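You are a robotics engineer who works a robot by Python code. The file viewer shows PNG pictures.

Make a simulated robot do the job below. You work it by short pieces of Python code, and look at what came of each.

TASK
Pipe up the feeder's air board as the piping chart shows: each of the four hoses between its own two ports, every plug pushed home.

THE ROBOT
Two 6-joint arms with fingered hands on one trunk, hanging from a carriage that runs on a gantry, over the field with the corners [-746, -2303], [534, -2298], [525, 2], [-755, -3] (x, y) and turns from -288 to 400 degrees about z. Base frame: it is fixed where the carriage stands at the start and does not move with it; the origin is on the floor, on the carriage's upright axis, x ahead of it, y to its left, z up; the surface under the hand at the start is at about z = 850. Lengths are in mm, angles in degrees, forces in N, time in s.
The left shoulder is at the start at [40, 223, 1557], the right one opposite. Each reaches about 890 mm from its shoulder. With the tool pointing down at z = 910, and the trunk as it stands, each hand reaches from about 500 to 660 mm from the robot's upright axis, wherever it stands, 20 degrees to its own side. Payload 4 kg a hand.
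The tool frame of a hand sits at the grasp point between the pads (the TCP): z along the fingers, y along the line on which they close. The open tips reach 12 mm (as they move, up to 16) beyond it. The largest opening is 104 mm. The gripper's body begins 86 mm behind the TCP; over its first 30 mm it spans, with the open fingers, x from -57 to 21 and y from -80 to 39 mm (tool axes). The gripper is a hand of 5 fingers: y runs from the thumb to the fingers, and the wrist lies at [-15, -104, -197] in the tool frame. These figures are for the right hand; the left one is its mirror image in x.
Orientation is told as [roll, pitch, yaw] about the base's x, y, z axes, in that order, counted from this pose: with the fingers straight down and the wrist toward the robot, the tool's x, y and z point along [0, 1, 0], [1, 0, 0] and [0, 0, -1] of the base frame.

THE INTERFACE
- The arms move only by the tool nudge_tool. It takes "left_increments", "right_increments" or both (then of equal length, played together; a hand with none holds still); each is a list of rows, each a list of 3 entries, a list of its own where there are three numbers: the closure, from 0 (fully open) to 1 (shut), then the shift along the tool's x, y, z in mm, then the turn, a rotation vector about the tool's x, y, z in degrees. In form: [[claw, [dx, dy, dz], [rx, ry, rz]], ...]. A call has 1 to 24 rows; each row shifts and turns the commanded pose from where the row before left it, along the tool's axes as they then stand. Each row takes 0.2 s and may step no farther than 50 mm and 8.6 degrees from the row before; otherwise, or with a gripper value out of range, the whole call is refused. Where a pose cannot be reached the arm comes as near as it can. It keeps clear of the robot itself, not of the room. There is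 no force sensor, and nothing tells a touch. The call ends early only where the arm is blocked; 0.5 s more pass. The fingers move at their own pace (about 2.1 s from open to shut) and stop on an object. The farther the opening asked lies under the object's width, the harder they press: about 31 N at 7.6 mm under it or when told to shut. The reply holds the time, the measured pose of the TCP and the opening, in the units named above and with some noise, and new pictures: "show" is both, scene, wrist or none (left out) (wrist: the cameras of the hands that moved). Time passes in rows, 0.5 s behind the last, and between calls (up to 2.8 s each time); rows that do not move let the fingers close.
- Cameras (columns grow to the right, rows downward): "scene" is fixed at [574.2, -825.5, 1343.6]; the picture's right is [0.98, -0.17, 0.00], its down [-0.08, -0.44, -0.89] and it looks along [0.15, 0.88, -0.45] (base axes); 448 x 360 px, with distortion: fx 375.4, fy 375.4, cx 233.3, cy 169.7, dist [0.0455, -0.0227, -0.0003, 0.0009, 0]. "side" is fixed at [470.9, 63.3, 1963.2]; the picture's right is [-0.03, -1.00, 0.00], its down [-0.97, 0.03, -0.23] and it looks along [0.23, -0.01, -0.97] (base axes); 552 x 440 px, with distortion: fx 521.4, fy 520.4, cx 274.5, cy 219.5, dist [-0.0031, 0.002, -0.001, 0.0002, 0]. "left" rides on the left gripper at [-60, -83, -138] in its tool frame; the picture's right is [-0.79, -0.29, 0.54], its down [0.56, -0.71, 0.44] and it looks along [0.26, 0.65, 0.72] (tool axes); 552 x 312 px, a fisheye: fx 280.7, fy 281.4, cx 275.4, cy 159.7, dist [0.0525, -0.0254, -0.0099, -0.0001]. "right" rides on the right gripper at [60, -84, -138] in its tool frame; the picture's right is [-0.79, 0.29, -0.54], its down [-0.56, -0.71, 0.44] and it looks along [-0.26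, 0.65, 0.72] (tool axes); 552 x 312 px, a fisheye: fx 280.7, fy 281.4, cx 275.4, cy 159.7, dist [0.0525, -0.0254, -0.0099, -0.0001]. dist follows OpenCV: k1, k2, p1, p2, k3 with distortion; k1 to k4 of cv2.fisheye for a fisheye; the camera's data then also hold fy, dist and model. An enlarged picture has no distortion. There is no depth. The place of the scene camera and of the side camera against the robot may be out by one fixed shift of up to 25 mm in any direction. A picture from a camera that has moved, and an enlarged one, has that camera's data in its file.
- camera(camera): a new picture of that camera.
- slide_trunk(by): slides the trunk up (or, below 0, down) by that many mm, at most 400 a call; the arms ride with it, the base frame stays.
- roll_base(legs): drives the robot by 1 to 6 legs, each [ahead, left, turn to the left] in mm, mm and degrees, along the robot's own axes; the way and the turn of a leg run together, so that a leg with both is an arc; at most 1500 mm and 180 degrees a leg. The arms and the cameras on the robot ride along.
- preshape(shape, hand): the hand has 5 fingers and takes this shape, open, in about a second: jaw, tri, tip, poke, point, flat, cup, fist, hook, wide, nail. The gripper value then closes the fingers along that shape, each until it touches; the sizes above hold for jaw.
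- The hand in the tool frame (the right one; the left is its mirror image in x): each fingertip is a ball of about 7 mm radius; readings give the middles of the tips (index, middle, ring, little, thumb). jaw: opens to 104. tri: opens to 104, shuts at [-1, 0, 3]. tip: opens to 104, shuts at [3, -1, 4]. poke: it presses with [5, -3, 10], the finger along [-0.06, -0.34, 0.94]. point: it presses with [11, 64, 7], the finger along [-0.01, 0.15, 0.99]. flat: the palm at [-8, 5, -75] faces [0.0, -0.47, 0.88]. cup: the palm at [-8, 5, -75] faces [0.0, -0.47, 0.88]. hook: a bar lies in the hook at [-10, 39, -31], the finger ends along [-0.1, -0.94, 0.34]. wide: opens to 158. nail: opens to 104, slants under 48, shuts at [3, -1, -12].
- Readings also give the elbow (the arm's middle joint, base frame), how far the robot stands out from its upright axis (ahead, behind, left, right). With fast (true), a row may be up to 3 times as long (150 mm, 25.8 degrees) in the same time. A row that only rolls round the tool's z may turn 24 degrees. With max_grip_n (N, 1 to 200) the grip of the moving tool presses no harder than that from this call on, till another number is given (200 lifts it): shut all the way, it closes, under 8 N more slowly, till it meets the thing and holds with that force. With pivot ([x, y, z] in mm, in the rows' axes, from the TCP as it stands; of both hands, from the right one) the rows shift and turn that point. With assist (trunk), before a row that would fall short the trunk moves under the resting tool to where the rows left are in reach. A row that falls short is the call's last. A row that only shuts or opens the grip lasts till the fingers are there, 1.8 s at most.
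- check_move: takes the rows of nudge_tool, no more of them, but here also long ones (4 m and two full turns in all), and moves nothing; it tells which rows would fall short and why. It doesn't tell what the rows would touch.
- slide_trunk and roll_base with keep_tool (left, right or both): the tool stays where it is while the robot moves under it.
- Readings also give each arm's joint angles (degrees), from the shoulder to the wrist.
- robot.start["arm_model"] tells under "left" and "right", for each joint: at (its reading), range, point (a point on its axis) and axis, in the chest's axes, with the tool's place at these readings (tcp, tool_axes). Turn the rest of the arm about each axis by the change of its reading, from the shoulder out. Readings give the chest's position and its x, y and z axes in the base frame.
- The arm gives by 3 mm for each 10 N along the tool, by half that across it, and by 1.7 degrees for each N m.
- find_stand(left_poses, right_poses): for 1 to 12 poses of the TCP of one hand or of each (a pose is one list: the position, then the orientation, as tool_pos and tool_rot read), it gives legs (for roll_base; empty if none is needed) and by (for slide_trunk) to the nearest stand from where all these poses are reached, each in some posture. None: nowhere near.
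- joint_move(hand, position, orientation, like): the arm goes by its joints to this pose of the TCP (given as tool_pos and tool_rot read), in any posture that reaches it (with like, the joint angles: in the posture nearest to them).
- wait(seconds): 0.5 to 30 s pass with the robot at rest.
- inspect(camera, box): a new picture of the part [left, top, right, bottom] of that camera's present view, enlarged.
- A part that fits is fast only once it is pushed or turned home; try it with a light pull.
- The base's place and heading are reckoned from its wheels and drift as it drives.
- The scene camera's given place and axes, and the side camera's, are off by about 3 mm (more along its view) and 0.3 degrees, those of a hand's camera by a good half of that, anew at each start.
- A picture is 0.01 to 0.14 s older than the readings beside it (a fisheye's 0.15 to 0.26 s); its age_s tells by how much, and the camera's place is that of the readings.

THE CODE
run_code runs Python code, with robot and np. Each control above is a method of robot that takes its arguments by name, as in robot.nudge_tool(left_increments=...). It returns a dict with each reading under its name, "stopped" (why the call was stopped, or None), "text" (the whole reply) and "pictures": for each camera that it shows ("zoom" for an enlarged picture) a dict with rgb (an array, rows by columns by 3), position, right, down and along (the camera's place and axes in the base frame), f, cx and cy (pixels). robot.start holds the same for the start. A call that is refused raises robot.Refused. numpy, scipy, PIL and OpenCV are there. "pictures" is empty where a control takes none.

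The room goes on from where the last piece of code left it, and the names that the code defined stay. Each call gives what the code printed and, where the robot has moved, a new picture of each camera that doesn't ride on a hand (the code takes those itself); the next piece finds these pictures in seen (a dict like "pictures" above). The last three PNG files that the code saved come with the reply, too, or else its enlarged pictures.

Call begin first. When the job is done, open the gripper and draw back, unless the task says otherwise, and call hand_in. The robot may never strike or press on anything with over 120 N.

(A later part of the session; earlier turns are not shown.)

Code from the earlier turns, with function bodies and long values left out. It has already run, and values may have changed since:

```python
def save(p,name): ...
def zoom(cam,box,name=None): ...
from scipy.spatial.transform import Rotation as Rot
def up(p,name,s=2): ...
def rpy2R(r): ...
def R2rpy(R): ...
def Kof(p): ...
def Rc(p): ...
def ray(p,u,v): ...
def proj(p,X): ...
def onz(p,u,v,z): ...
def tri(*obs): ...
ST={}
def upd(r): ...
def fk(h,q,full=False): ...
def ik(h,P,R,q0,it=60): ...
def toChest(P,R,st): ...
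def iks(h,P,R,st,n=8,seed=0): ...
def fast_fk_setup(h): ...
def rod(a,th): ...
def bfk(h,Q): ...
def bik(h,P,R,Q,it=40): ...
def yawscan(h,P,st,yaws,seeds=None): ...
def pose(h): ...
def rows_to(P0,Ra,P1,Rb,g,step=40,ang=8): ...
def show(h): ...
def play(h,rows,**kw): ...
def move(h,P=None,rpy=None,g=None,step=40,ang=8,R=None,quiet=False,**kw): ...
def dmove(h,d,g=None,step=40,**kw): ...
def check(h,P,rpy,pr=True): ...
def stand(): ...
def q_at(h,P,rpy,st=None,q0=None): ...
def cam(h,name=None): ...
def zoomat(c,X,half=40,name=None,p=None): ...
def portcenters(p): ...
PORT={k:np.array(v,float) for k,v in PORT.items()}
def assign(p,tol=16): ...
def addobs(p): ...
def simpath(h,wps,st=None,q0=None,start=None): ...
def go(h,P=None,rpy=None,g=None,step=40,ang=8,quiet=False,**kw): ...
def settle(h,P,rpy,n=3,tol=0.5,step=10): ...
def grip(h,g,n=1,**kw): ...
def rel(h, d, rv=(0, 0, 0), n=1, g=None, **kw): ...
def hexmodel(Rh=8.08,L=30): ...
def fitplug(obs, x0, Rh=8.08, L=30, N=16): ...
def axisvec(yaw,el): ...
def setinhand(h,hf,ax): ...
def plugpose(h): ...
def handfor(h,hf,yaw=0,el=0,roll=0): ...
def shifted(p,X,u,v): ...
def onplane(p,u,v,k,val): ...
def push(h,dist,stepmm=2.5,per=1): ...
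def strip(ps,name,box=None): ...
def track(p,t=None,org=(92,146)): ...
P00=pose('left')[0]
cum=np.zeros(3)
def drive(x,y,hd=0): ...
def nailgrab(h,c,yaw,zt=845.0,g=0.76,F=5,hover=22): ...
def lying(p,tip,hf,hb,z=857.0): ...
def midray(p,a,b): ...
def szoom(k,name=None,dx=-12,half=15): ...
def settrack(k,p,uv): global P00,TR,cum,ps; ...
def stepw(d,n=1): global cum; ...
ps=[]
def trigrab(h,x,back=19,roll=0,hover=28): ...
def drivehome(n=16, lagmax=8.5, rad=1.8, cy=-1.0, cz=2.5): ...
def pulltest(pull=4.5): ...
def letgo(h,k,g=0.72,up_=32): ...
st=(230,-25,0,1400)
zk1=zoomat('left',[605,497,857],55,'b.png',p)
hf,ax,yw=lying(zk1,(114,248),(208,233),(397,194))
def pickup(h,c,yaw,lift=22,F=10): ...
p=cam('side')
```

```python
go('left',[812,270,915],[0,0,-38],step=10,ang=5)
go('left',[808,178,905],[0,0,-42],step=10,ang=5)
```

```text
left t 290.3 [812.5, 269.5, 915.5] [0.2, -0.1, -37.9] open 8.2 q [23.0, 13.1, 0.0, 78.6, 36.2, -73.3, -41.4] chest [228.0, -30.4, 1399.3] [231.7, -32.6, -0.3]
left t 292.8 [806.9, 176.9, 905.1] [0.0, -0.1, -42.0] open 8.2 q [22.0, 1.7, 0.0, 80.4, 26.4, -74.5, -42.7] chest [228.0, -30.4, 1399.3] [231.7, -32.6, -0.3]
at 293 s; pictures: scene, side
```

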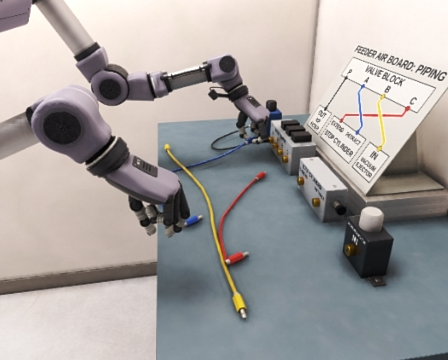

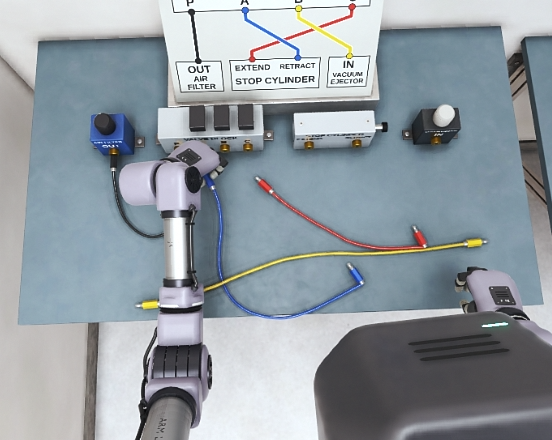

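```python
go('left',[803,176,870],[0,0,-48],step=10,ang=4)
zoomat('scene',[830,170,880],30,'a.png')
P,_=pose('left'); rel('left',[0,0,846-P[2]],n=4); grip('left',0.76,2); rel('left',[0,0,60],n=5)
print(simpath('left',[([740,260,950],[0,0,20]),([730,230,950],[0,0,60])]))
go('left',[740,260,950],[0,0,20],step=30)
```

```text
left t 294.2 [803.2, 176.6, 869.8] [-0.2, 0.0, -48.1] open 8.2 q [23.4, 2.6, 0.0, 72.5, 30.8, -71.9, -51.8] chest [228.1, -30.4, 1399.3] [231.7, -32.6, -0.3]
left opening 26.1 [[-8.2, 19.7, -12.3], [10.2, -4.6, -47.6], [26.3, -7.2, -56.5], [42.3, -8.6, -62.1], [-1.6, -21.1, -13.1]]
(True, [7, -15, 85, -47, -83, -40], [20, 2, 102, 26, -72, 59], 97)
left t 301.0 [739.5, 262.1, 948.6] [-0.4, 0.1, 19.9] open 25.8 q [6.8, -1.7, 0.0, 102.3, -13.7, -74.1, 19.6] chest [227.9, -30.4, 1399.3] [231.7, -32.6, -0.3]
at 301 s; pictures: scene, side, a.png
```

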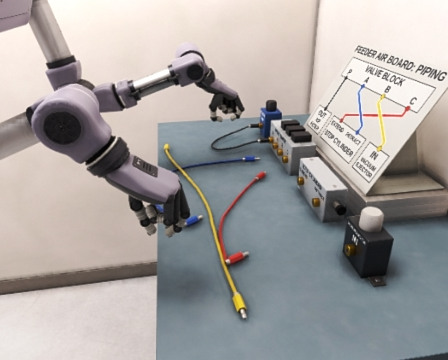

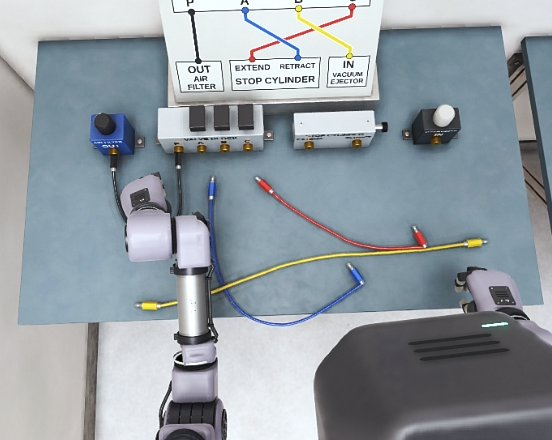

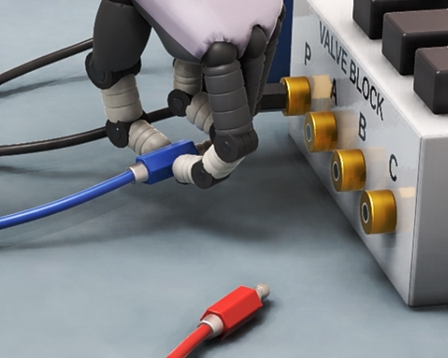

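```python
drive(345,-225)
go('left',[780,120,945],[0,0,60],step=30)
OBS={k:[] for k in PORT}
go('left',[735,200,935],[0,0,75],step=30); upd(robot.wait(seconds=0.5)); p=cam('left')
for k in ('A','B','C'): print(addobs(zoomat('left',PORT[k],40,None,p)))
go('left',[778,172,893],[0,0,100],step=20); upd(robot.wait(seconds=0.5)); p=cam('left','a.png')
zk1=zoomat('left',[812,170,857],55,'b.png',p)
zo=zoomat('left',PORT['A'],45,'c.png',p); print(addobs(zo))
print(addobs(zoomat('left',PORT['B'],45,None,p)))
for k,o in OBS.items():
    if len(o)>0: print(k,[onz(*ob,884.7) for ob in o], tri(*o) if len(o)>1 else '')
```

```text
left t 304.1 [852.8, 68.4, 948.3] [-0.2, 0.2, 20.3] open 25.8 q [7.0, -2.0, 0.0, 102.1, -14.3, -74.3, 19.8] chest [340.7, -224.7, 1398.7] [342.5, -225.8, -0.0]
right t 304.1 [653.6, -501.7, 970.9] [-0.1, 0.0, -0.5] open 14.4 q [-27.0, 1.6, 0.0, 139.1, 0.5, -75.0, 1.3] chest [340.7, -224.7, 1398.7] [342.5, -225.8, -0.0]
left t 305.6 [781.0, 120.4, 946.9] [0.0, -0.2, 60.1] open 25.8 q [1.3, -2.5, 0.0, 104.6, -34.2, -85.6, 56.4] chest [340.7, -224.7, 1398.7] [342.5, -225.8, -0.0]
left t 307.0 [736.3, 199.6, 935.4] [0.2, 0.1, 74.9] open 25.8 q [-3.5, 11.1, 0.0, 106.1, -24.7, -93.1, 73.3] chest [340.7, -224.7, 1398.7] [342.5, -225.8, -0.0]
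{'A': (np.float64(237.5), np.float64(296.1))}
{'B': (np.float64(218.3), np.float64(290.5))}
{}
left t 308.9 [777.8, 171.3, 892.0] [0.1, 0.0, 99.8] open 25.8 q [10.1, 2.7, 0.0, 82.7, -34.3, -98.1, 96.0] chest [340.6, -224.6, 1398.7] [342.5, -225.8, -0.0]
{}
{}
A [array([876.87, 193.51, 884.7 ])] 
B [array([876.98, 143.29, 884.7 ])]
at 309 s; pictures: scene, side, a.png, b.png, c.png
```

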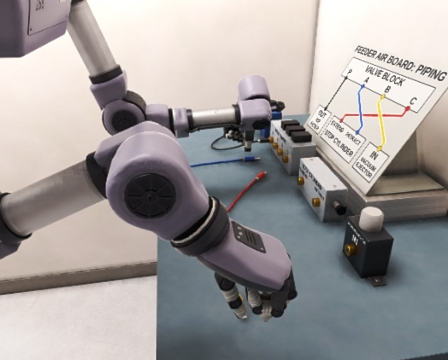

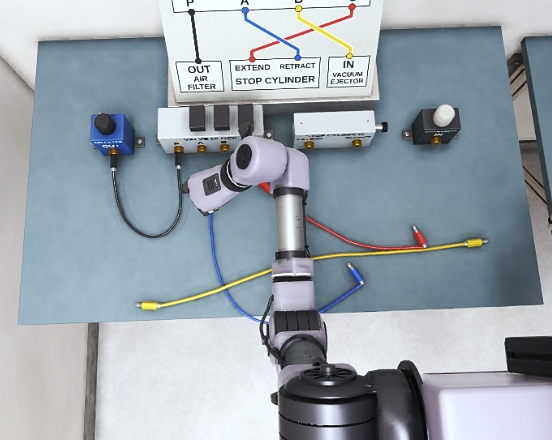

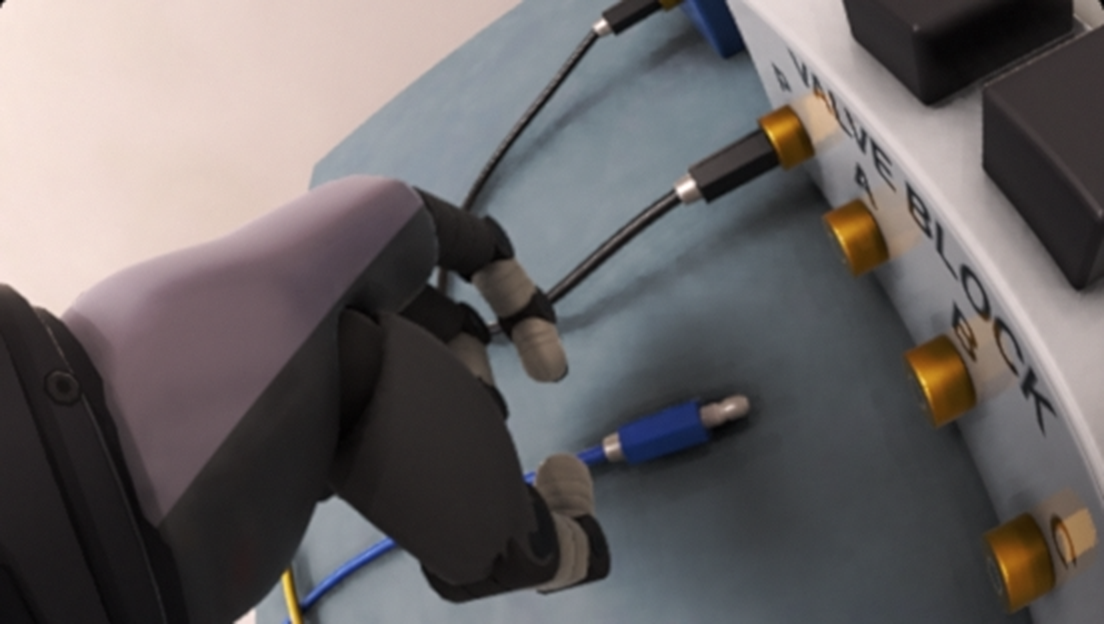

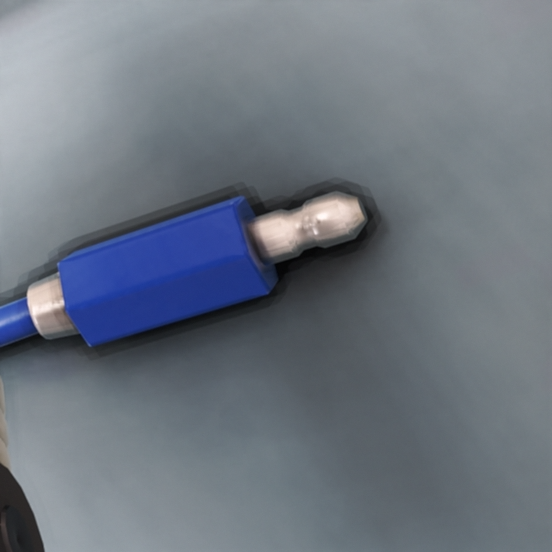

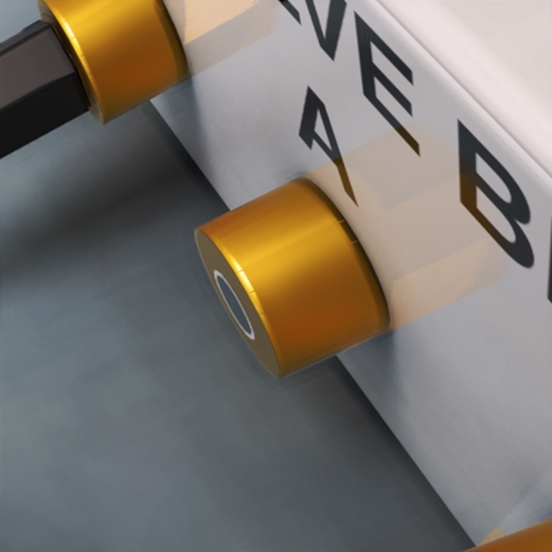

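```python
print(onz(zo,235,304.5,884.7),tri(OBS['A'][0],(zo,235,304.5)))
PORT['A']=onz(zo,235,304.5,884.7)
hf,ax,yw=lying(zk1,(362,211),(259,243),(74,304))
pickup('left',hf-17*ax,yw+90+12,lift=24,F=14)
zh=zoomat('left',hf+[0,0,27],55,'a.png')
zs=zoomat('scene',PORT['A']-[35,10,0],22,'c.png')
```

```text
[875.09 191.84 884.7 ] (array([875.17, 191.58, 886.72]), array([0.94, 0.94]))
tip [828.85 170.89 857.  ] hf [813.36 172.1  857.  ] hb [782.42 173.96 857.  ] yaw -3.8
left t 312.5 [792.6, 174.1, 845.7] [-0.1, 0.0, 98.4] open 25.8 q [12.3, 2.6, 0.0, 71.3, -34.0, -89.4, 100.1] chest [340.8, -224.7, 1398.7] [342.5, -225.8, -0.0]
left opening 13.7 [[-6.9, 10.9, -13.5], [9.8, -3.6, -48.4], [25.4, -7.2, -58.0], [41.8, -8.7, -63.8], [-1.2, -16.0, -13.8]]
left opening 8.8 [[-7.8, 8.5, -12.6], [10.1, -3.1, -58.3], [27.2, -5.2, -64.8], [43.5, -6.6, -69.7], [0.7, -15.7, -13.3]]
left t 315.9 [791.2, 172.8, 870.2] [-0.2, 0.0, 98.5] open 8.0 q [12.0, 2.8, 0.0, 76.5, -33.9, -93.5, 97.4] chest [340.7, -224.7, 1398.7] [342.5, -225.8, -0.0]
[[-7.8, 8.5, -12.6], [10.1, -3.1, -58.3], [26.7, -4.2, -64.5], [43.5, -6.6, -69.7], [1.2, -14.0, -12.1]]
at 316 s; pictures: scene, side, a.png, c.png
```

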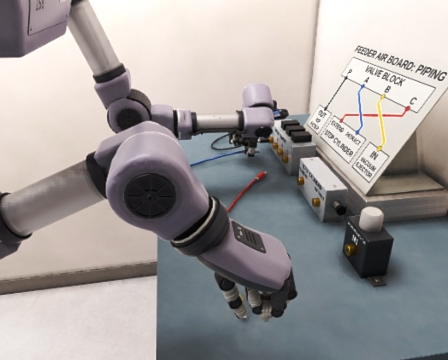

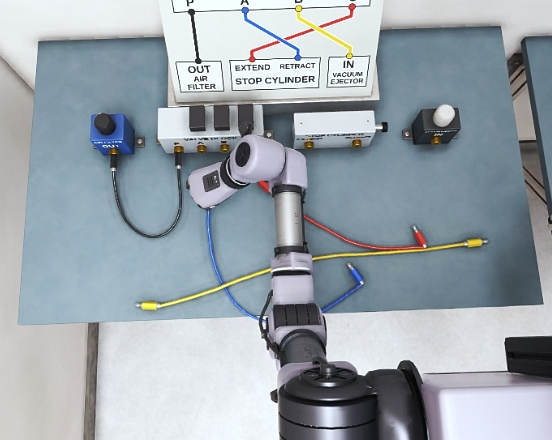

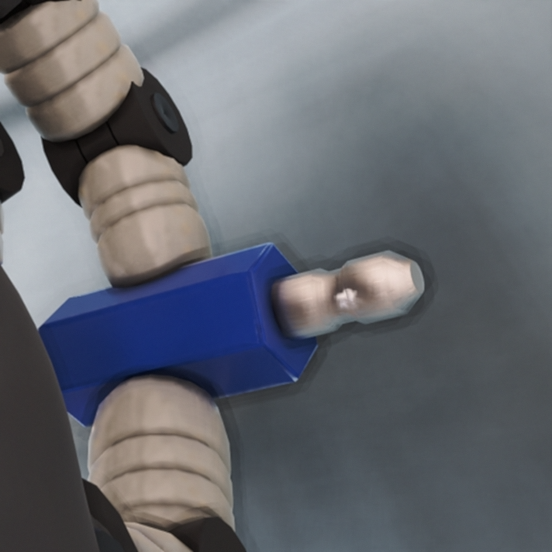

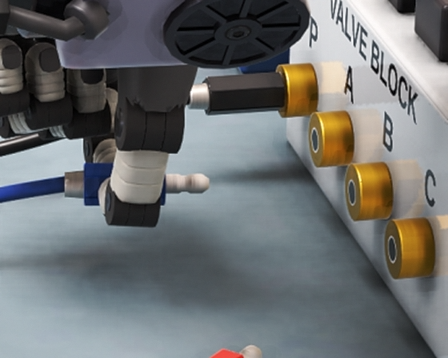

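```python
PORT['A']=np.array([875.2,192.0,885.3])
zs2,off=shifted(zs,PORT['A'],316,140); print(off)
o=[(zh,'tip',417,280),(zh,'f',272,243),(zh,'f',250,272),(zh,'f',262,346),(zh,'f',296,382),(zh,'f',318,346),(zh,'b',70,298),(zh,'b',40,327),(zs2,'tip',210,184),(zs2,'fe',66,185)]
x,e=fitplug(o,[*(hf+[0,0,27]),-10,3],Rh=7.5); print(x,e)
setinhand('left',x[:3],axisvec(x[3],x[4]))
T,rp=handfor('left',PORT['A']-[45,0,0],roll=10); print(T,rp); go('left',T,rp,step=8,ang=3); upd(robot.wait(seconds=0.5))
zh=zoomat('left',plugpose('left')[0],55,'a.png'); zs=szoom('A','b.png',dx=-30,half=20); print(plugpose('left'),zh['position'])
zw=zoomat('scene',PORT['A']+[10,-40,55],50,'c.png')
```

```text
[-2.17 -2.84 -7.89]
[812.43 167.25 882.72 -12.95   1.99 -44.13] 0.23076047053328272
in hand (array([-20.22,  -8.63, -12.45]), array([-0.93, -0.37, -0.03]))
[807.84 194.67 873.84] [ -2.02  -9.96 111.78]
left t 317.6 [809.5, 194.2, 874.3] [-1.8, -9.7, 111.2] open 8.1 q [20.9, 2.1, 0.0, 59.5, -42.2, -96.5, 112.2] chest [340.8, -224.3, 1398.5] [342.5, -225.8, -0.0]
(array([831.66, 191.86, 885.52]), array([ 1.  , -0.01, -0.  ])) [898.7 115.6 997.7]
at 318 s; pictures: scene, side, a.png, b.png, c.png
```

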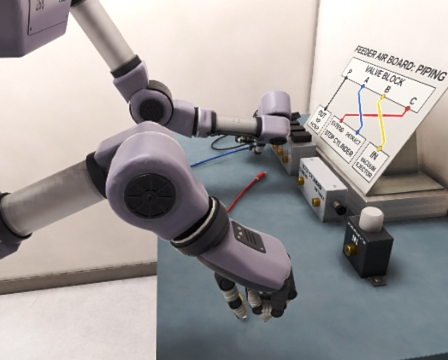

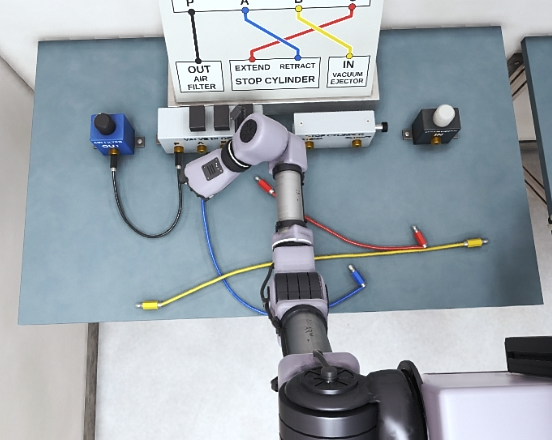

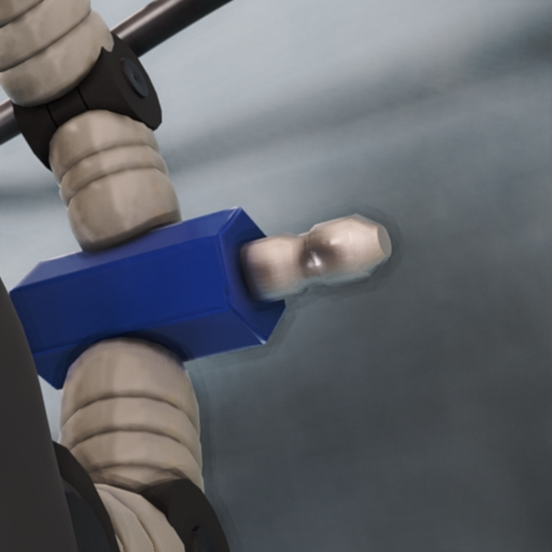

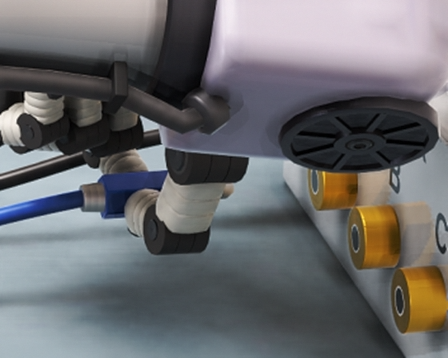

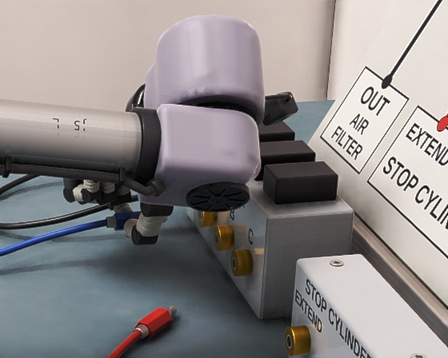

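```python
def joints(h):
    P,R,pts,axs=fk(h,ST[h+'_joint angles'],True); st=stand(); Rz=Rot.from_euler('z',st[2],degrees=True).as_matrix(); return pts@Rz.T+[st[0],st[1],st[3]],axs@Rz.T
pts,axs=joints('left'); print(pts[5],pts[6],axs[5]); zw['position']=zw['position']+off
for y in (20,-10,-40): print(onplane(zw,215,211,1,y),onplane(zw,258,160,1,y))
o=[(zh,'tip',384,242),(zh,'f',240,208),(zh,'f',216,235),(zh,'f',229,309),(zh,'f',265,344),(zh,'f',286,306),(zh,'b',42,262),(zh,'b',9,291),(zs,'tip',233,189),(zs,'fe',83,198)]
x,e=fitplug(o,[*plugpose('left')[0],0,0],Rh=7.5); print(x,e)
setinhand('left',x[:3],axisvec(x[3],x[4]))
T,rp=handfor('left',PORT['A']-[28,0,0],roll=4); print(T,rp); go('left',T,rp,step=8,ang=3); upd(robot.wait(seconds=0.5))
zh=zoomat('left',plugpose('left')[0],55,'a.png'); zs=szoom('A','b.png'); hf,ax=plugpose('left')
print(hf,ax,proj(zs,[PORT['A'],PORT['A']-[12,0,0],PORT['A']-[65,0,0]]),proj(zh,[hf+16*ax,PORT['A']-[12,0,0]]))
```

```text
[ 837.02   63.23 1048.99] [ 823.59  101.   1011.36] [-0.1  -0.72 -0.69]
[834.69  20.   963.87] [ 863.81   20.   1000.37]
[825.4  -10.   977.02] [ 853.49  -10.   1012.23]
[816.12 -40.   990.17] [ 843.17  -40.   1024.09]
[830.1  191.13 885.45  -0.61   0.66  25.76] 0.36350522532162377
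in hand (array([-18.5 ,  -8.76, -12.46]), array([-0.93, -0.36, -0.05]))
[826.23 194.21 873.91] [  0.96  -4.67 111.43]
left t 319.1 [824.8, 196.2, 874.7] [1.0, -4.8, 111.6] open 8.1 q [24.7, 3.6, 0.0, 56.6, -35.6, -97.0, 110.1] chest [340.6, -224.2, 1398.5] [342.5, -225.8, -0.0]
[846.17 193.82 886.19] [1. 0. 0.] [[275.51 181.73]
 [230.03 184.92]
 [ 27.38 199.13]] [[399.9  237.45]
 [413.41 254.65]]
at 320 s; pictures: scene, side, a.png, b.png
```

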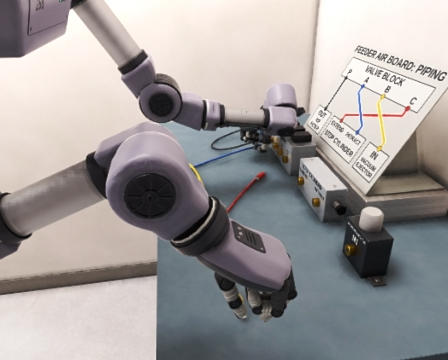

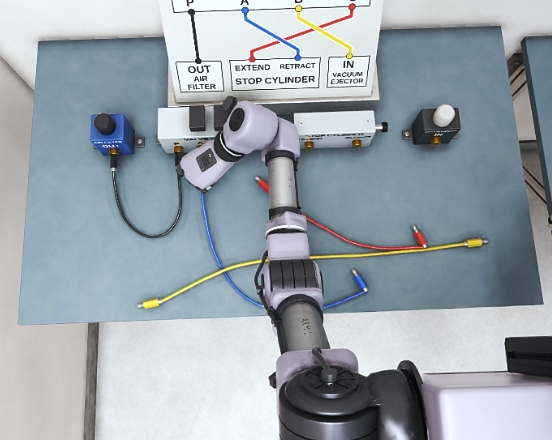

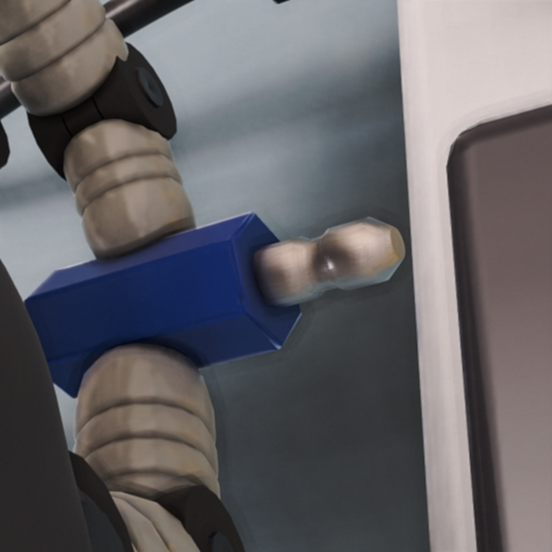

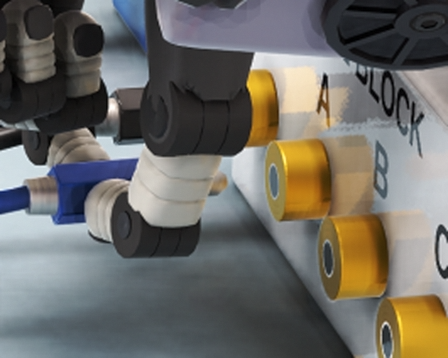

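```python
rel('left',[9,-1.3,0],n=3); zs=szoom('A','b.png'); show('left')
t=track(zs,seen_t:=None or TR['t'],TR['org']) if False else None
print(proj(zs,[PORT['A'],PORT['A']-[4,0,0],PORT['A']-[57,0,0]]),plugpose('left'))
```

```text
left t 320.5 [833.8, 192.8, 873.8] [0.9, -4.8, 111.6] open 8.1 q [26.5, 3.3, 0.0, 53.6, -35.8, -96.1, 110.8] chest [340.9, -224.2, 1398.5] [342.5, -225.8, -0.0]
[[275.51 181.73]
 [260.37 182.79]
 [ 58.16 196.97]] (array([854.77, 190.62, 885.19]), array([1., 0., 0.]))
at 320 s; pictures: scene, side, b.png
```

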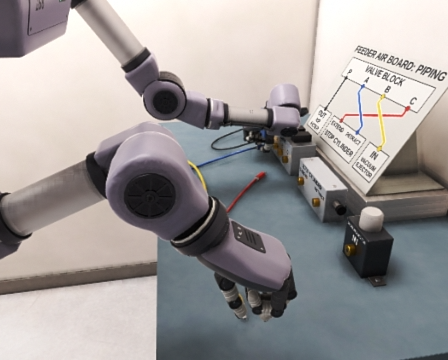

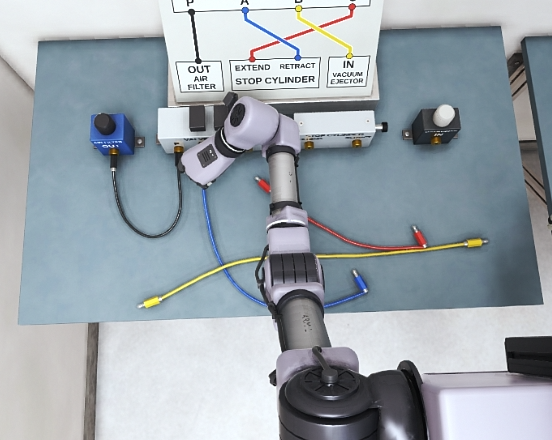

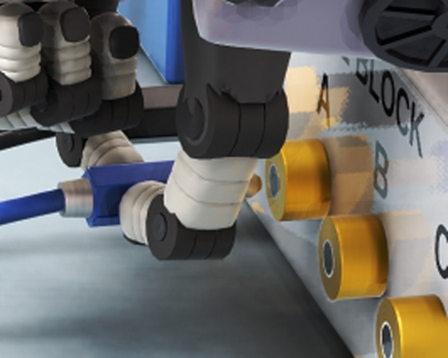

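```python
def firststop(target=7.6,n=14,lagmax=3.5):
    lag=0; gap=99; k=0; last=99
    for i in range(n):
        dx=float(np.clip(min(lagmax-lag+0.5,gap-target+2),0,3))
        if lag>1.5 or last-gap<0.8 and i>1: k+=1
        a=np.radians(100*k); r=1.3 if k else 0
        tgt=np.array([-0.15*max(lag,0)+r*np.cos(a),0.55*max(lag+0.3*dx,0)*(k>0)+r*np.sin(a)])
        last=gap; gap,dv,lag=stepw([dx,tgt[0]-cum[1],tgt[1]-cum[2]])
        if gap<target: break
    return gap
rel('left',[0,0.6,0.2]); zs=szoom('A'); settrack('A',zs,(60,198))
firststop(); strip(ps[-4:],'a.png',[0,140,448,250])
```

```text
cmd [3. 0. 0.] meas [ 3.6  0.6 -0.3] gap 16.4 low 0.5 (12, 0, 0.98) [[-6.7, 7.7, -11.7], [10.1, -3.1, -58.3], [0.2, -14.0, -13.0]]
cmd [6. 0. 0.] meas [6.4 0.2 0.3] gap 13.5 low 0.5 (23, -1, 0.97) [[-6.7, 7.7, -11.7], [10.1, -3.1, -58.3], [0.2, -14.0, -13.0]]
cmd [9. 0. 0.] meas [ 8.6  0.3 -0.2] gap 12.0 low 2.1 (29, 5, 0.98) [[-6.7, 7.7, -11.7], [10.1, -3.1, -58.3], [-0.8, -14.2, -13.4]]
cmd [12.   -0.06  0.  ] meas [ 9.  -0.5 -1. ] gap 10.7 low 2.5 (34, 6, 0.95) [[-7.3, 8.6, -12.2], [10.1, -3.1, -58.3], [-0.8, -14.2, -13.4]]
cmd [13.   -0.68  3.1 ] meas [11.  -1.2  2.7] gap 9.9 low -1.4 (37, -9, 0.98) [[-7.3, 8.6, -12.2], [10.1, -3.1, -58.3], [-0.8, -14.2, -13.4]]
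cmd [15.   -1.52  0.99] meas [13.8 -1.   1.4] gap 7.0 low 1.2 (48, 0, 0.89) [[-7.3, 8.6, -12.2], [10.1, -3.1, -58.3], [-0.8, -14.2, -13.4]]
at 324 s; pictures: scene, side, a.png
```

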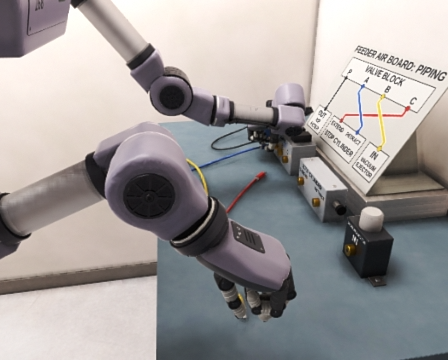

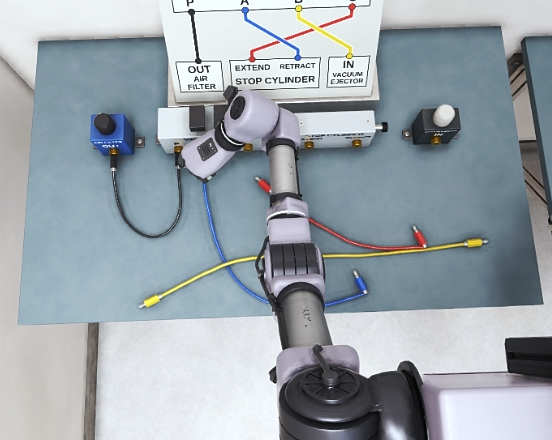

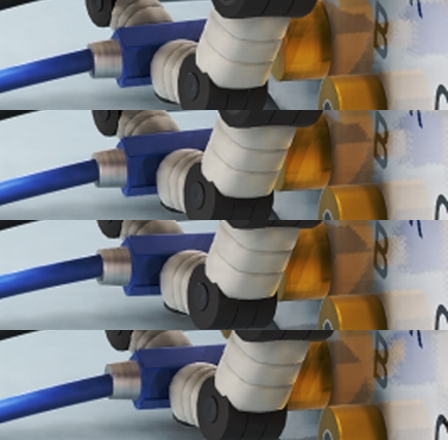

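```python
def release_and_view(h,k,g=0.81):
    s=1 if h=='left' else -1
    m=pose(h)[0]-P00; stepw([m[0]-cum[0],0,0])
    grip(h,g,2); rel(h,[0,0,26],n=3); rel(h,[-22,0,22],n=2)
    upd(robot.preshape(shape='tri',hand=h)); grip(h,0.73,2)
    go(h,PORT[k]+[-68,3*s,34],[0,0,90*s],step=15,quiet=True); upd(robot.wait(seconds=0.5)); show(h)
    zh=zoomat(h,PORT[k]-[14,0,0],45,'b.png'); zs=szoom(k,'c.png'); print(track(zs,TR['t'],TR['org']),proj(zs,PORT[k])); return zh,zs
zh,zs=release_and_view('left','A')
```

```text
cmd [13.8  -1.52  0.99] meas [13.5 -1.   1.4] gap 6.2 low 1.2 (51, 0, 0.96) [[-7.3, 8.6, -12.2], [10.1, -3.1, -58.3], [-0.8, -14.2, -13.4]]
left opening 19.9 [[-7.6, 15.9, -11.9], [10.6, -3.8, -48.1], [27.0, -6.9, -55.9], [42.0, -10.6, -62.8], [-0.9, -18.0, -13.8]]
left opening 26.3 [[-7.3, 19.8, 3.6], [10.3, 19.6, 3.9], [27.0, -6.9, -55.9], [41.8, -10.0, -63.0], [-0.1, -19.0, 2.7]]
left t 332.8 [805.8, 195.3, 920.3] [0.1, 0.0, 90.3] open 27.6 q [12.6, 6.4, 0.0, 84.1, -31.0, -95.4, 85.8] chest [340.6, -224.8, 1400.0] [342.5, -225.8, -0.0]
(50, 8, 0.69) [275.51 181.73]
at 333 s; pictures: scene, side, b.png, c.png
```

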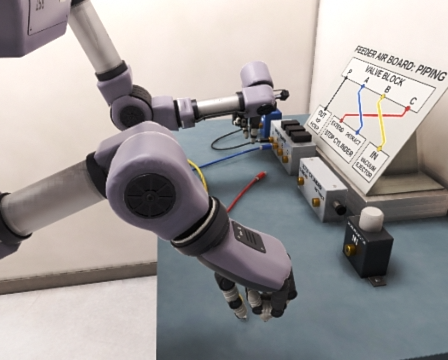

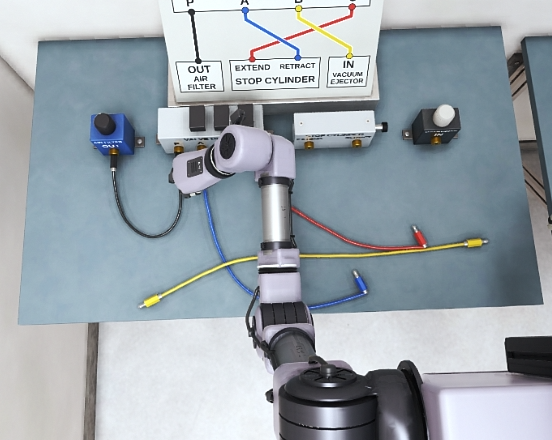

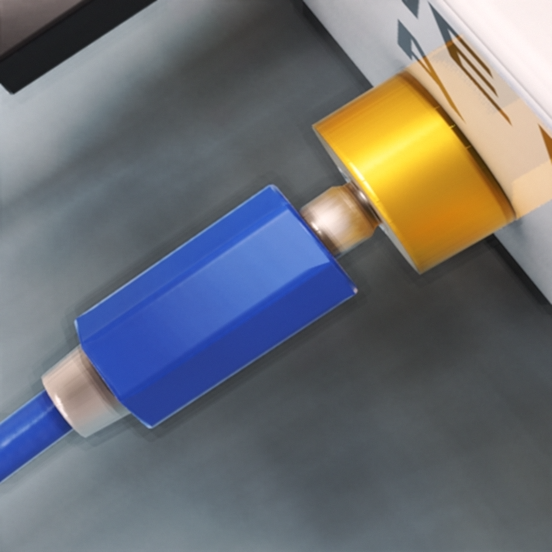

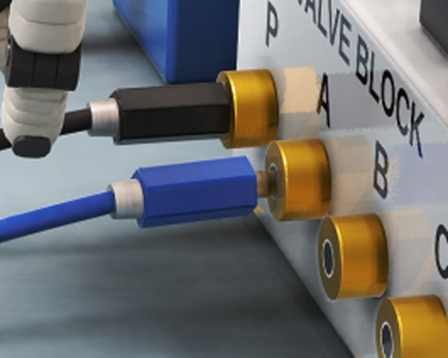

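```python
pc=midray(zh,(313,126),(421,273)); print('port',tri((zh,*pc),(zs,275.5,181)))
o=[(zh,'f',273,184),(zh,'f',291,205),(zh,'f',334,260),(zh,'f',357,291),(zh,'b',75,320),(zh,'b',82,349),(zh,'b',119,402),(zh,'b',150,429),(zs,'fe',110,201),(zs,'fc',255,185)]
x,e=fitplug(o,[*(PORT['A']-[7,0,0]),0,4],Rh=7.5); print(x,e)
trigrab('left',x,roll=0)
zh=zoomat('left',PORT['A']-[20,0,0],55,'b.png'); zs=szoom('A','c.png')
```

```text
port (array([875.81, 192.35, 885.22]), array([0.5, 0.5]))
[869.05 191.24 885.27   2.58   2.06  20.59] 0.33389653893780974
left t 335.6 [851.6, 194.1, 887.0] [0.1, -0.5, 89.9] open 27.6 q [20.0, 4.8, 0.0, 67.7, -33.0, -87.2, 90.0] chest [340.7, -224.9, 1400.0] [342.5, -225.8, -0.0]
aim [850.08 192.98 887.09]
left opening 10.2 [[-7.3, 11.7, 3.8], [9.8, 10.6, 3.8], [26.4, -7.2, -58.0], [42.0, -10.4, -63.5], [0.4, -13.7, 2.5]]
left opening 6.5 [[-6.3, 11.1, 3.0], [10.7, 9.0, 4.0], [26.8, -5.0, -65.2], [43.2, -8.2, -70.2], [1.8, -11.2, 2.6]]
at 338 s; pictures: scene, side, b.png, c.png
```

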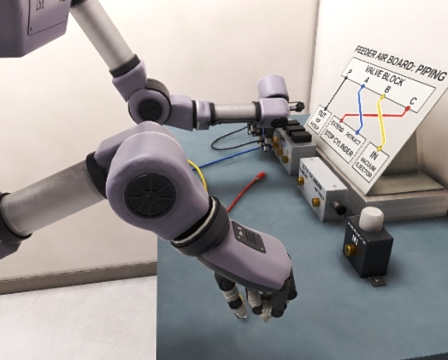

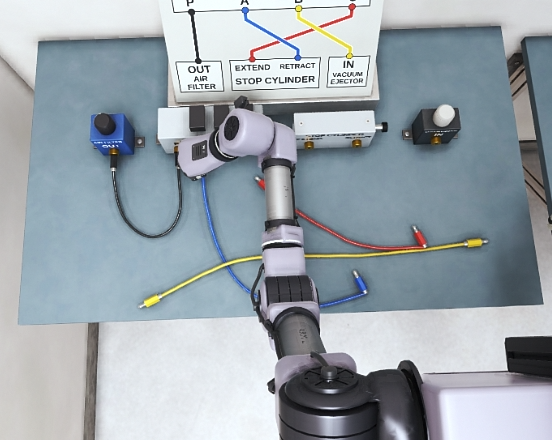

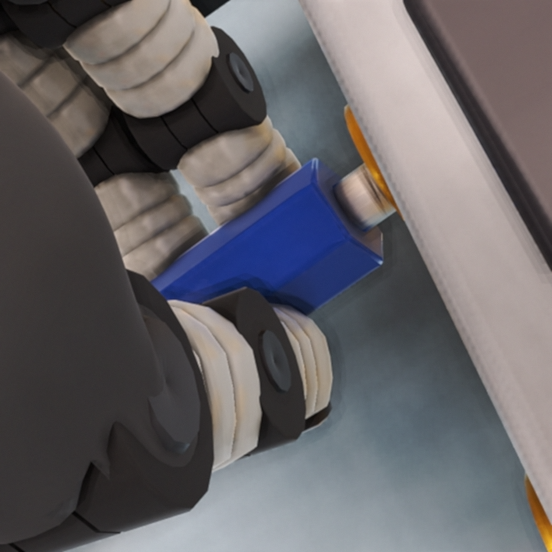

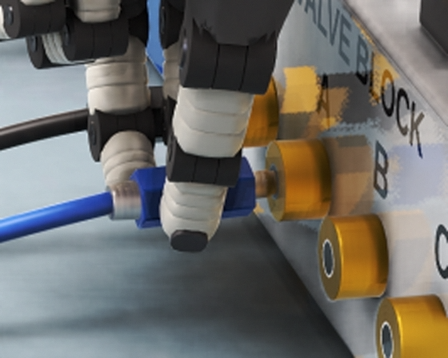

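```python
settrack('A',zs,(110,203))
drivehome(n=18,cy=-0.5,cz=3.5)
strip(ps[-4:],'a.png',[0,140,448,250])
```

```text
cmd [2.5  0.38 1.03] meas [0.4 0.5 0. ] gap 6.5 low 2.0 (0, -2, 0.98) [[-6.1, 11.3, 3.1], [10.7, 9.0, 4.0], [1.8, -11.2, 2.6]]
cmd [5.   0.03 2.82] meas [ 0.8 -1.1  0.2] gap 6.5 low 0.4 (0, -8, 0.98) [[-6.1, 11.3, 3.1], [10.7, 9.0, 4.0], [1.8, -11.2, 2.6]]
cmd [ 7.5  -1.54  3.59] meas [ 1.9 -2.3  0.5] gap 5.2 low 0.5 (5, -8, 0.98) [[-5.4, 11.2, 4.6], [10.7, 9.0, 4.0], [1.8, -11.2, 2.6]]
cmd [10.   -1.86  2.33] meas [ 1.8 -2.4 -0.5] gap 4.9 low 2.1 (6, -2, 0.99) [[-5.9, 11.3, 3.3], [10.7, 9.0, 4.0], [1.8, -11.2, 2.6]]
cmd [10.3   0.06  1.79] meas [ 1.9 -2.2 -0.7] gap 4.7 low 2.1 (7, -2, 0.99) [[-5.9, 11.3, 3.3], [10.7, 9.0, 4.0], [1.8, -11.2, 2.6]]
cmd [10.4  1.3  3.5] meas [2.3 0.3 0.1] gap 4.9 low 1.6 (6, -4, 0.98) [[-5.4, 9.9, 2.6], [10.7, 9.0, 4.0], [1.8, -11.2, 2.6]]
cmd [10.8   0.06  5.21] meas [ 3.3 -2.2  1.4] gap 4.7 low 0.0 (7, -10, 0.96) [[-5.4, 9.9, 2.6], [10.7, 9.0, 4.0], [1.8, -11.2, 2.6]]
cmd [11.8  -1.96  4.56] meas [ 2.7 -2.   0.4] gap 4.1 low 1.1 (9, -6, 0.97) [[-5.4, 9.9, 2.6], [10.7, 9.0, 4.0], [0.4, -12.4, 3.1]]
cmd [11.8  -1.96  2.44] meas [ 2.8 -2.   0. ] gap 3.6 low 1.7 (11, -4, 0.98) [[-5.4, 9.9, 2.6], [10.7, 9.0, 4.0], [0.4, -12.4, 3.1]]
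cmd [11.8   0.06  1.79] meas [ 2.4  1.  -0.1] gap 3.9 low 2.2 (10, -2, 0.99) [[-5.4, 9.9, 2.6], [10.7, 9.0, 4.0], [0.4, -12.4, 3.1]]
cmd [11.8  1.3  3.5] meas [2.4 1.2 0.2] gap 3.9 low 1.9 (10, -3, 0.99) [[-5.4, 9.9, 2.6], [10.7, 9.0, 4.0], [0.4, -12.4, 3.1]]
cmd [11.8   0.06  5.21] meas [ 3.2 -1.9  1.3] gap 3.6 low 0.6 (11, -8, 0.98) [[-5.4, 9.9, 2.6], [10.7, 9.0, 4.0], [0.4, -12.4, 3.1]]
cmd [11.8  -1.96  4.56] meas [ 3.1 -2.2  1. ] gap 3.3 low 0.9 (12, -7, 0.98) [[-5.4, 9.9, 2.6], [10.7, 9.0, 4.0], [0.4, -12.4, 3.1]]
cmd [11.8  -1.96  2.44] meas [ 2.4 -1.1 -0.4] gap 3.3 low 1.4 (12, -5, 0.99) [[-5.4, 9.9, 2.6], [10.7, 9.0, 4.0], [0.4, -12.4, 3.1]]
cmd [11.8   0.06  1.79] meas [ 5.  -0.3  1.1] gap 3.3 low 2.0 (12, -3, 0.98) [[-5.4, 9.9, 2.6], [10.7, 9.0, 4.0], [0.4, -12.4, 3.1]]
cmd [13.5  1.3  3.5] meas [3.5 0.5 0.5] gap 3.6 low 1.7 (11, -4, 0.97) [[-5.4, 9.9, 2.6], [10.7, 9.0, 4.0], [0.8, -13.4, 2.1]]
cmd [13.5   0.06  5.21] meas [ 5.4 -0.7  2.2] gap 1.0 low 0.3 (21, -10, 0.97) [[-5.4, 9.9, 2.6], [10.7, 9.0, 4.0], [-0.5, -13.4, 3.1]]
cmd [13.9  -1.96  4.56] meas [ 5.6 -1.   1.9] gap 0.5 low 0.9 (23, -8, 0.98) [[-5.4, 9.9, 2.6], [10.7, 9.0, 4.0], [-0.5, -13.4, 3.1]]
at 347 s; pictures: scene, side, a.png
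```

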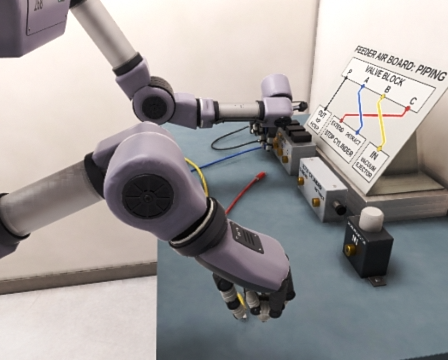

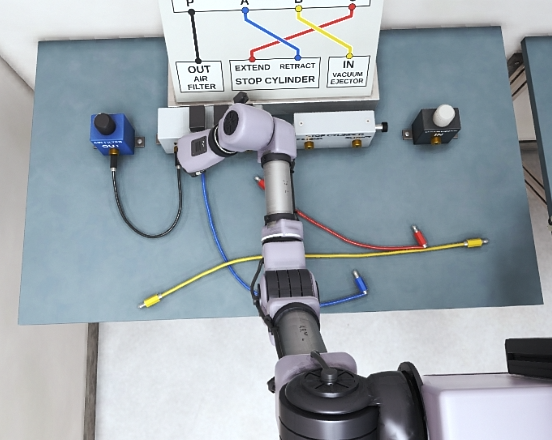

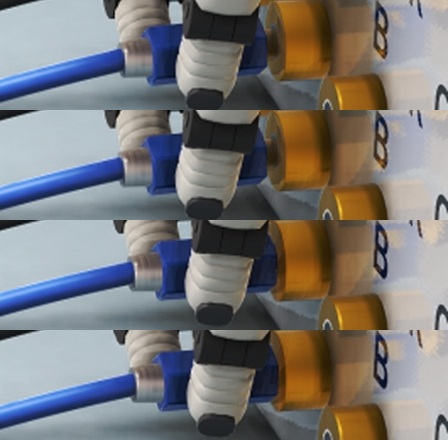

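```python
for d in ([1.5,1,0.5],[0.5,1.2,0.5],[0,-1.5,0.5],[0,0,-1.5]): stepw(d)
pulltest(); letgo('left','A',g=0.75)
```

```text
cmd [15.4  -0.96  5.06] meas [ 5.9 -1.3  2.5] gap -0.1 low 0.6 (25, -9, 0.97) [[-5.4, 9.9, 2.6], [10.7, 9.0, 4.0], [0.6, -12.0, 3.3]]
cmd [15.9   0.24  5.56] meas [ 6.3 -0.7  0.6] gap -0.6 low 0.4 (27, -10, 0.98) [[-5.4, 9.9, 2.6], [10.7, 9.0, 4.0], [-0.2, -12.6, 3.4]]
cmd [15.9  -1.26  6.06] meas [ 6.2 -0.9  0.8] gap -0.3 low 0.4 (26, -10, 0.97) [[-5.4, 9.9, 2.6], [10.7, 9.0, 4.0], [-0.6, -11.6, 2.7]]
cmd [15.9  -1.26  4.56] meas [ 6.3 -0.9  0.7] gap -0.6 low 0.4 (27, -10, 0.98) [[-5.4, 9.9, 2.6], [10.7, 9.0, 4.0], [-0.1, -13.0, 3.7]]
cmd [ 5.3 -0.9  1.2] meas [ 5.9 -2.1  0.8] gap -0.6 low 0.7 (27, -9, 0.98) [[-5.4, 9.9, 2.6], [10.0, 9.3, 3.1], [-0.1, -11.6, 3.3]]
cmd [ 1.4 -0.9  0.2] meas [ 4.3 -2.2  1.6] gap -0.8 low 0.7 (28, -9, 0.97) [[-5.4, 9.9, 2.6], [10.0, 9.3, 3.1], [-2.4, -13.4, 3.1]]
cmd [ 4.3 -0.9  1.2] meas [ 4.4 -2.   1.6] gap -0.8 low 0.7 (28, -9, 0.97) [[-5.4, 9.9, 2.6], [10.0, 9.3, 3.1], [-2.4, -13.4, 3.1]]
left opening 27.3 [[-5.8, 20.4, 2.9], [9.6, 20.1, 3.8], [25.9, -6.8, -56.0], [42.2, -8.2, -62.2], [-1.1, -21.1, 3.4]]
left t 354.0 [808.8, 193.5, 919.8] [-0.1, -0.5, 89.9] open 27.3 q [12.9, 5.8, 0.0, 83.8, -32.0, -95.0, 85.6] chest [340.8, -224.3, 1398.4] [342.5, -225.8, -0.0]
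(26, -10, 0.77)
at 354 s; pictures: scene, side, b.png, c.png
```

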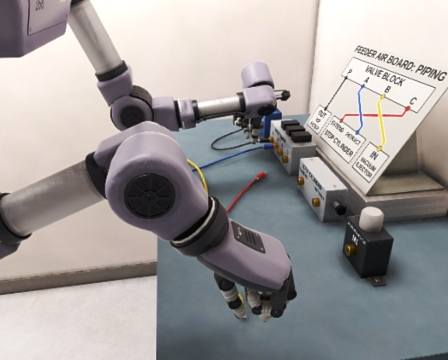

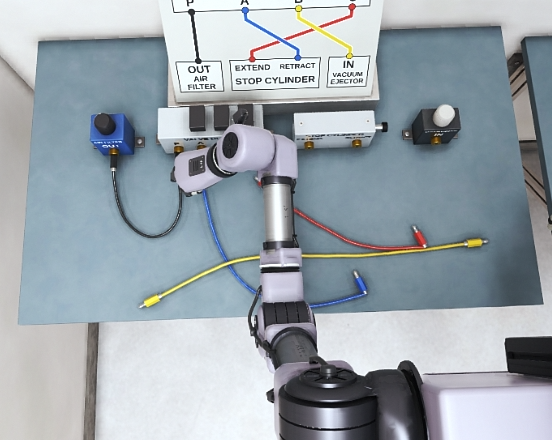

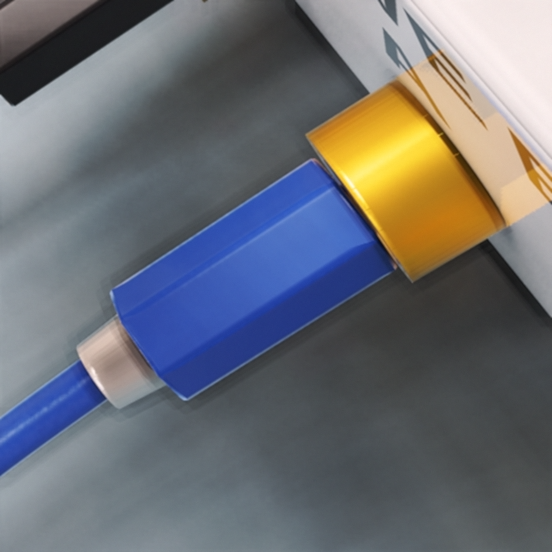

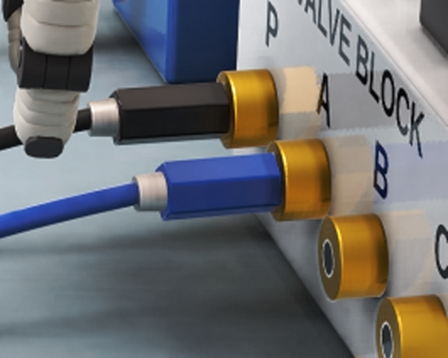

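```python
go('left',[790,160,990],[0,0,60],step=30); go('left',[770,100,1010],[0,0,20],step=30)
drive(235,-160)
upd(robot.preshape(shape='nail',hand='right')); grip('right',0.76,2)
go('right',[660,-430,905],[0,0,-20],step=30); upd(robot.wait(seconds=0.5))
p=cam('right','a.png'); zk1=zoomat('right',[662,-390,857],55,'b.png',p)
```

```text
left t 355.2 [791.1, 158.7, 990.1] [0.0, 0.1, 60.1] open 27.3 q [5.0, 5.6, 0.0, 108.7, -26.1, -93.6, 54.4] chest [340.9, -224.3, 1398.4] [342.5, -225.8, -0.0]
left t 357.0 [769.6, 100.6, 1010.4] [0.2, 0.1, 19.8] open 27.3 q [-3.1, 6.3, 0.0, 125.4, -7.1, -87.9, 20.4] chest [340.9, -224.3, 1398.4] [342.5, -225.8, -0.0]
left t 359.5 [662.4, 167.8, 1009.4] [0.2, 0.1, 19.9] open 27.3 q [-3.1, 6.3, 0.0, 125.3, -7.1, -87.9, 20.4] chest [231.6, -156.2, 1399.9] [232.3, -155.0, -0.5]
right t 359.5 [544.9, -432.8, 970.5] [-0.1, 0.0, -0.5] open 14.4 q [-27.0, 1.6, 0.0, 139.1, 0.5, -75.0, 1.3] chest [231.6, -156.2, 1399.9] [232.3, -155.0, -0.5]
right opening 25.4 [[7.3, 19.0, -12.2], [-10.0, -4.2, -47.2], [-26.2, -7.1, -55.3], [-42.2, -9.2, -62.4], [1.3, -19.6, -12.5]]
right t 364.3 [659.5, -430.6, 906.2] [0.2, 0.2, -19.7] open 25.9 q [-7.9, -7.2, 0.0, 110.1, -18.1, -66.8, 18.1] chest [231.5, -156.1, 1399.9] [232.3, -155.0, -0.5]
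at 365 s; pictures: scene, side, a.png, b.png
```

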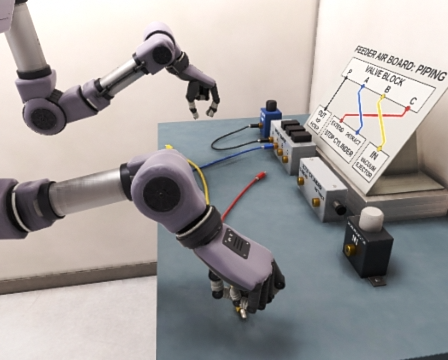

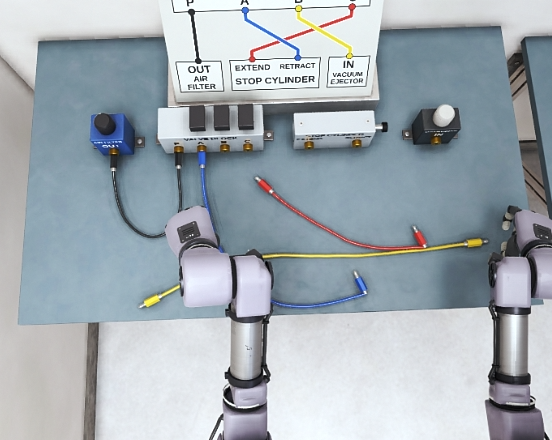

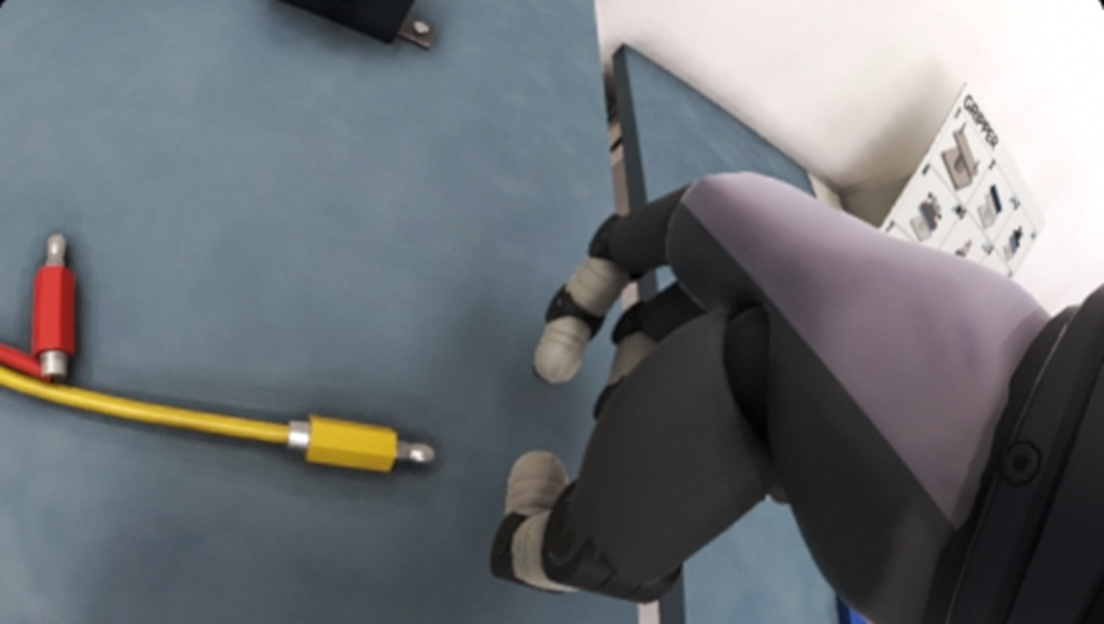

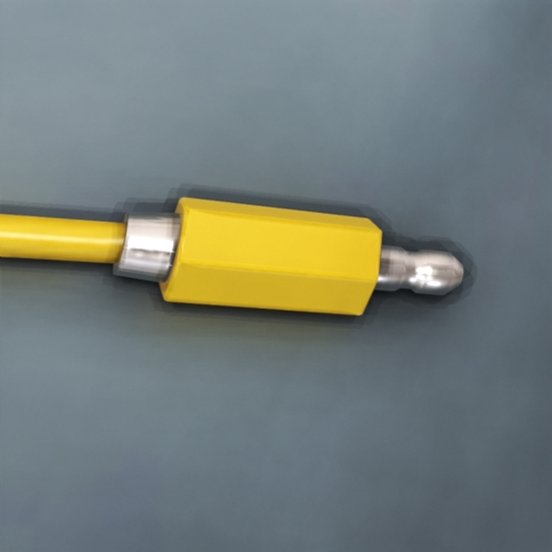

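```python
hf,ax,yw=lying(zk1,(463,274),(371,266),(172,249))
drive(232,-110)
zk2=zoomat('right',hf,50,'b.png'); print(proj(zk2,[hf+16*ax,hf,hf-30*ax]))
print(q_at('right',hf-13*ax-[0,0,12],[0,0,yw+90-14]))
```

```text
tip [ 662.79 -415.9   857.  ] hf [ 661.34 -400.06  857.  ] hb [ 658.53 -369.84  857.  ] yaw -84.7
left t 367.1 [662.7, 212.4, 1008.6] [0.2, 0.1, 19.9] open 27.3 q [-3.1, 6.3, 0.0, 125.3, -7.1, -87.9, 20.5] chest [232.7, -112.4, 1399.6] [232.7, -114.7, -0.0]
right t 367.1 [660.2, -385.4, 906.8] [0.2, 0.1, -19.7] open 25.9 q [-7.9, -7.2, 0.0, 110.1, -18.1, -66.6, 18.0] chest [232.7, -112.4, 1399.6] [232.7, -114.7, -0.0]
[[380.02 264.62]
 [289.22 258.11]
 [ 98.7  244.45]]
([-10, -2, 101, -8, -55, 10], True, 90)
at 367 s; pictures: scene, side, b.png
```

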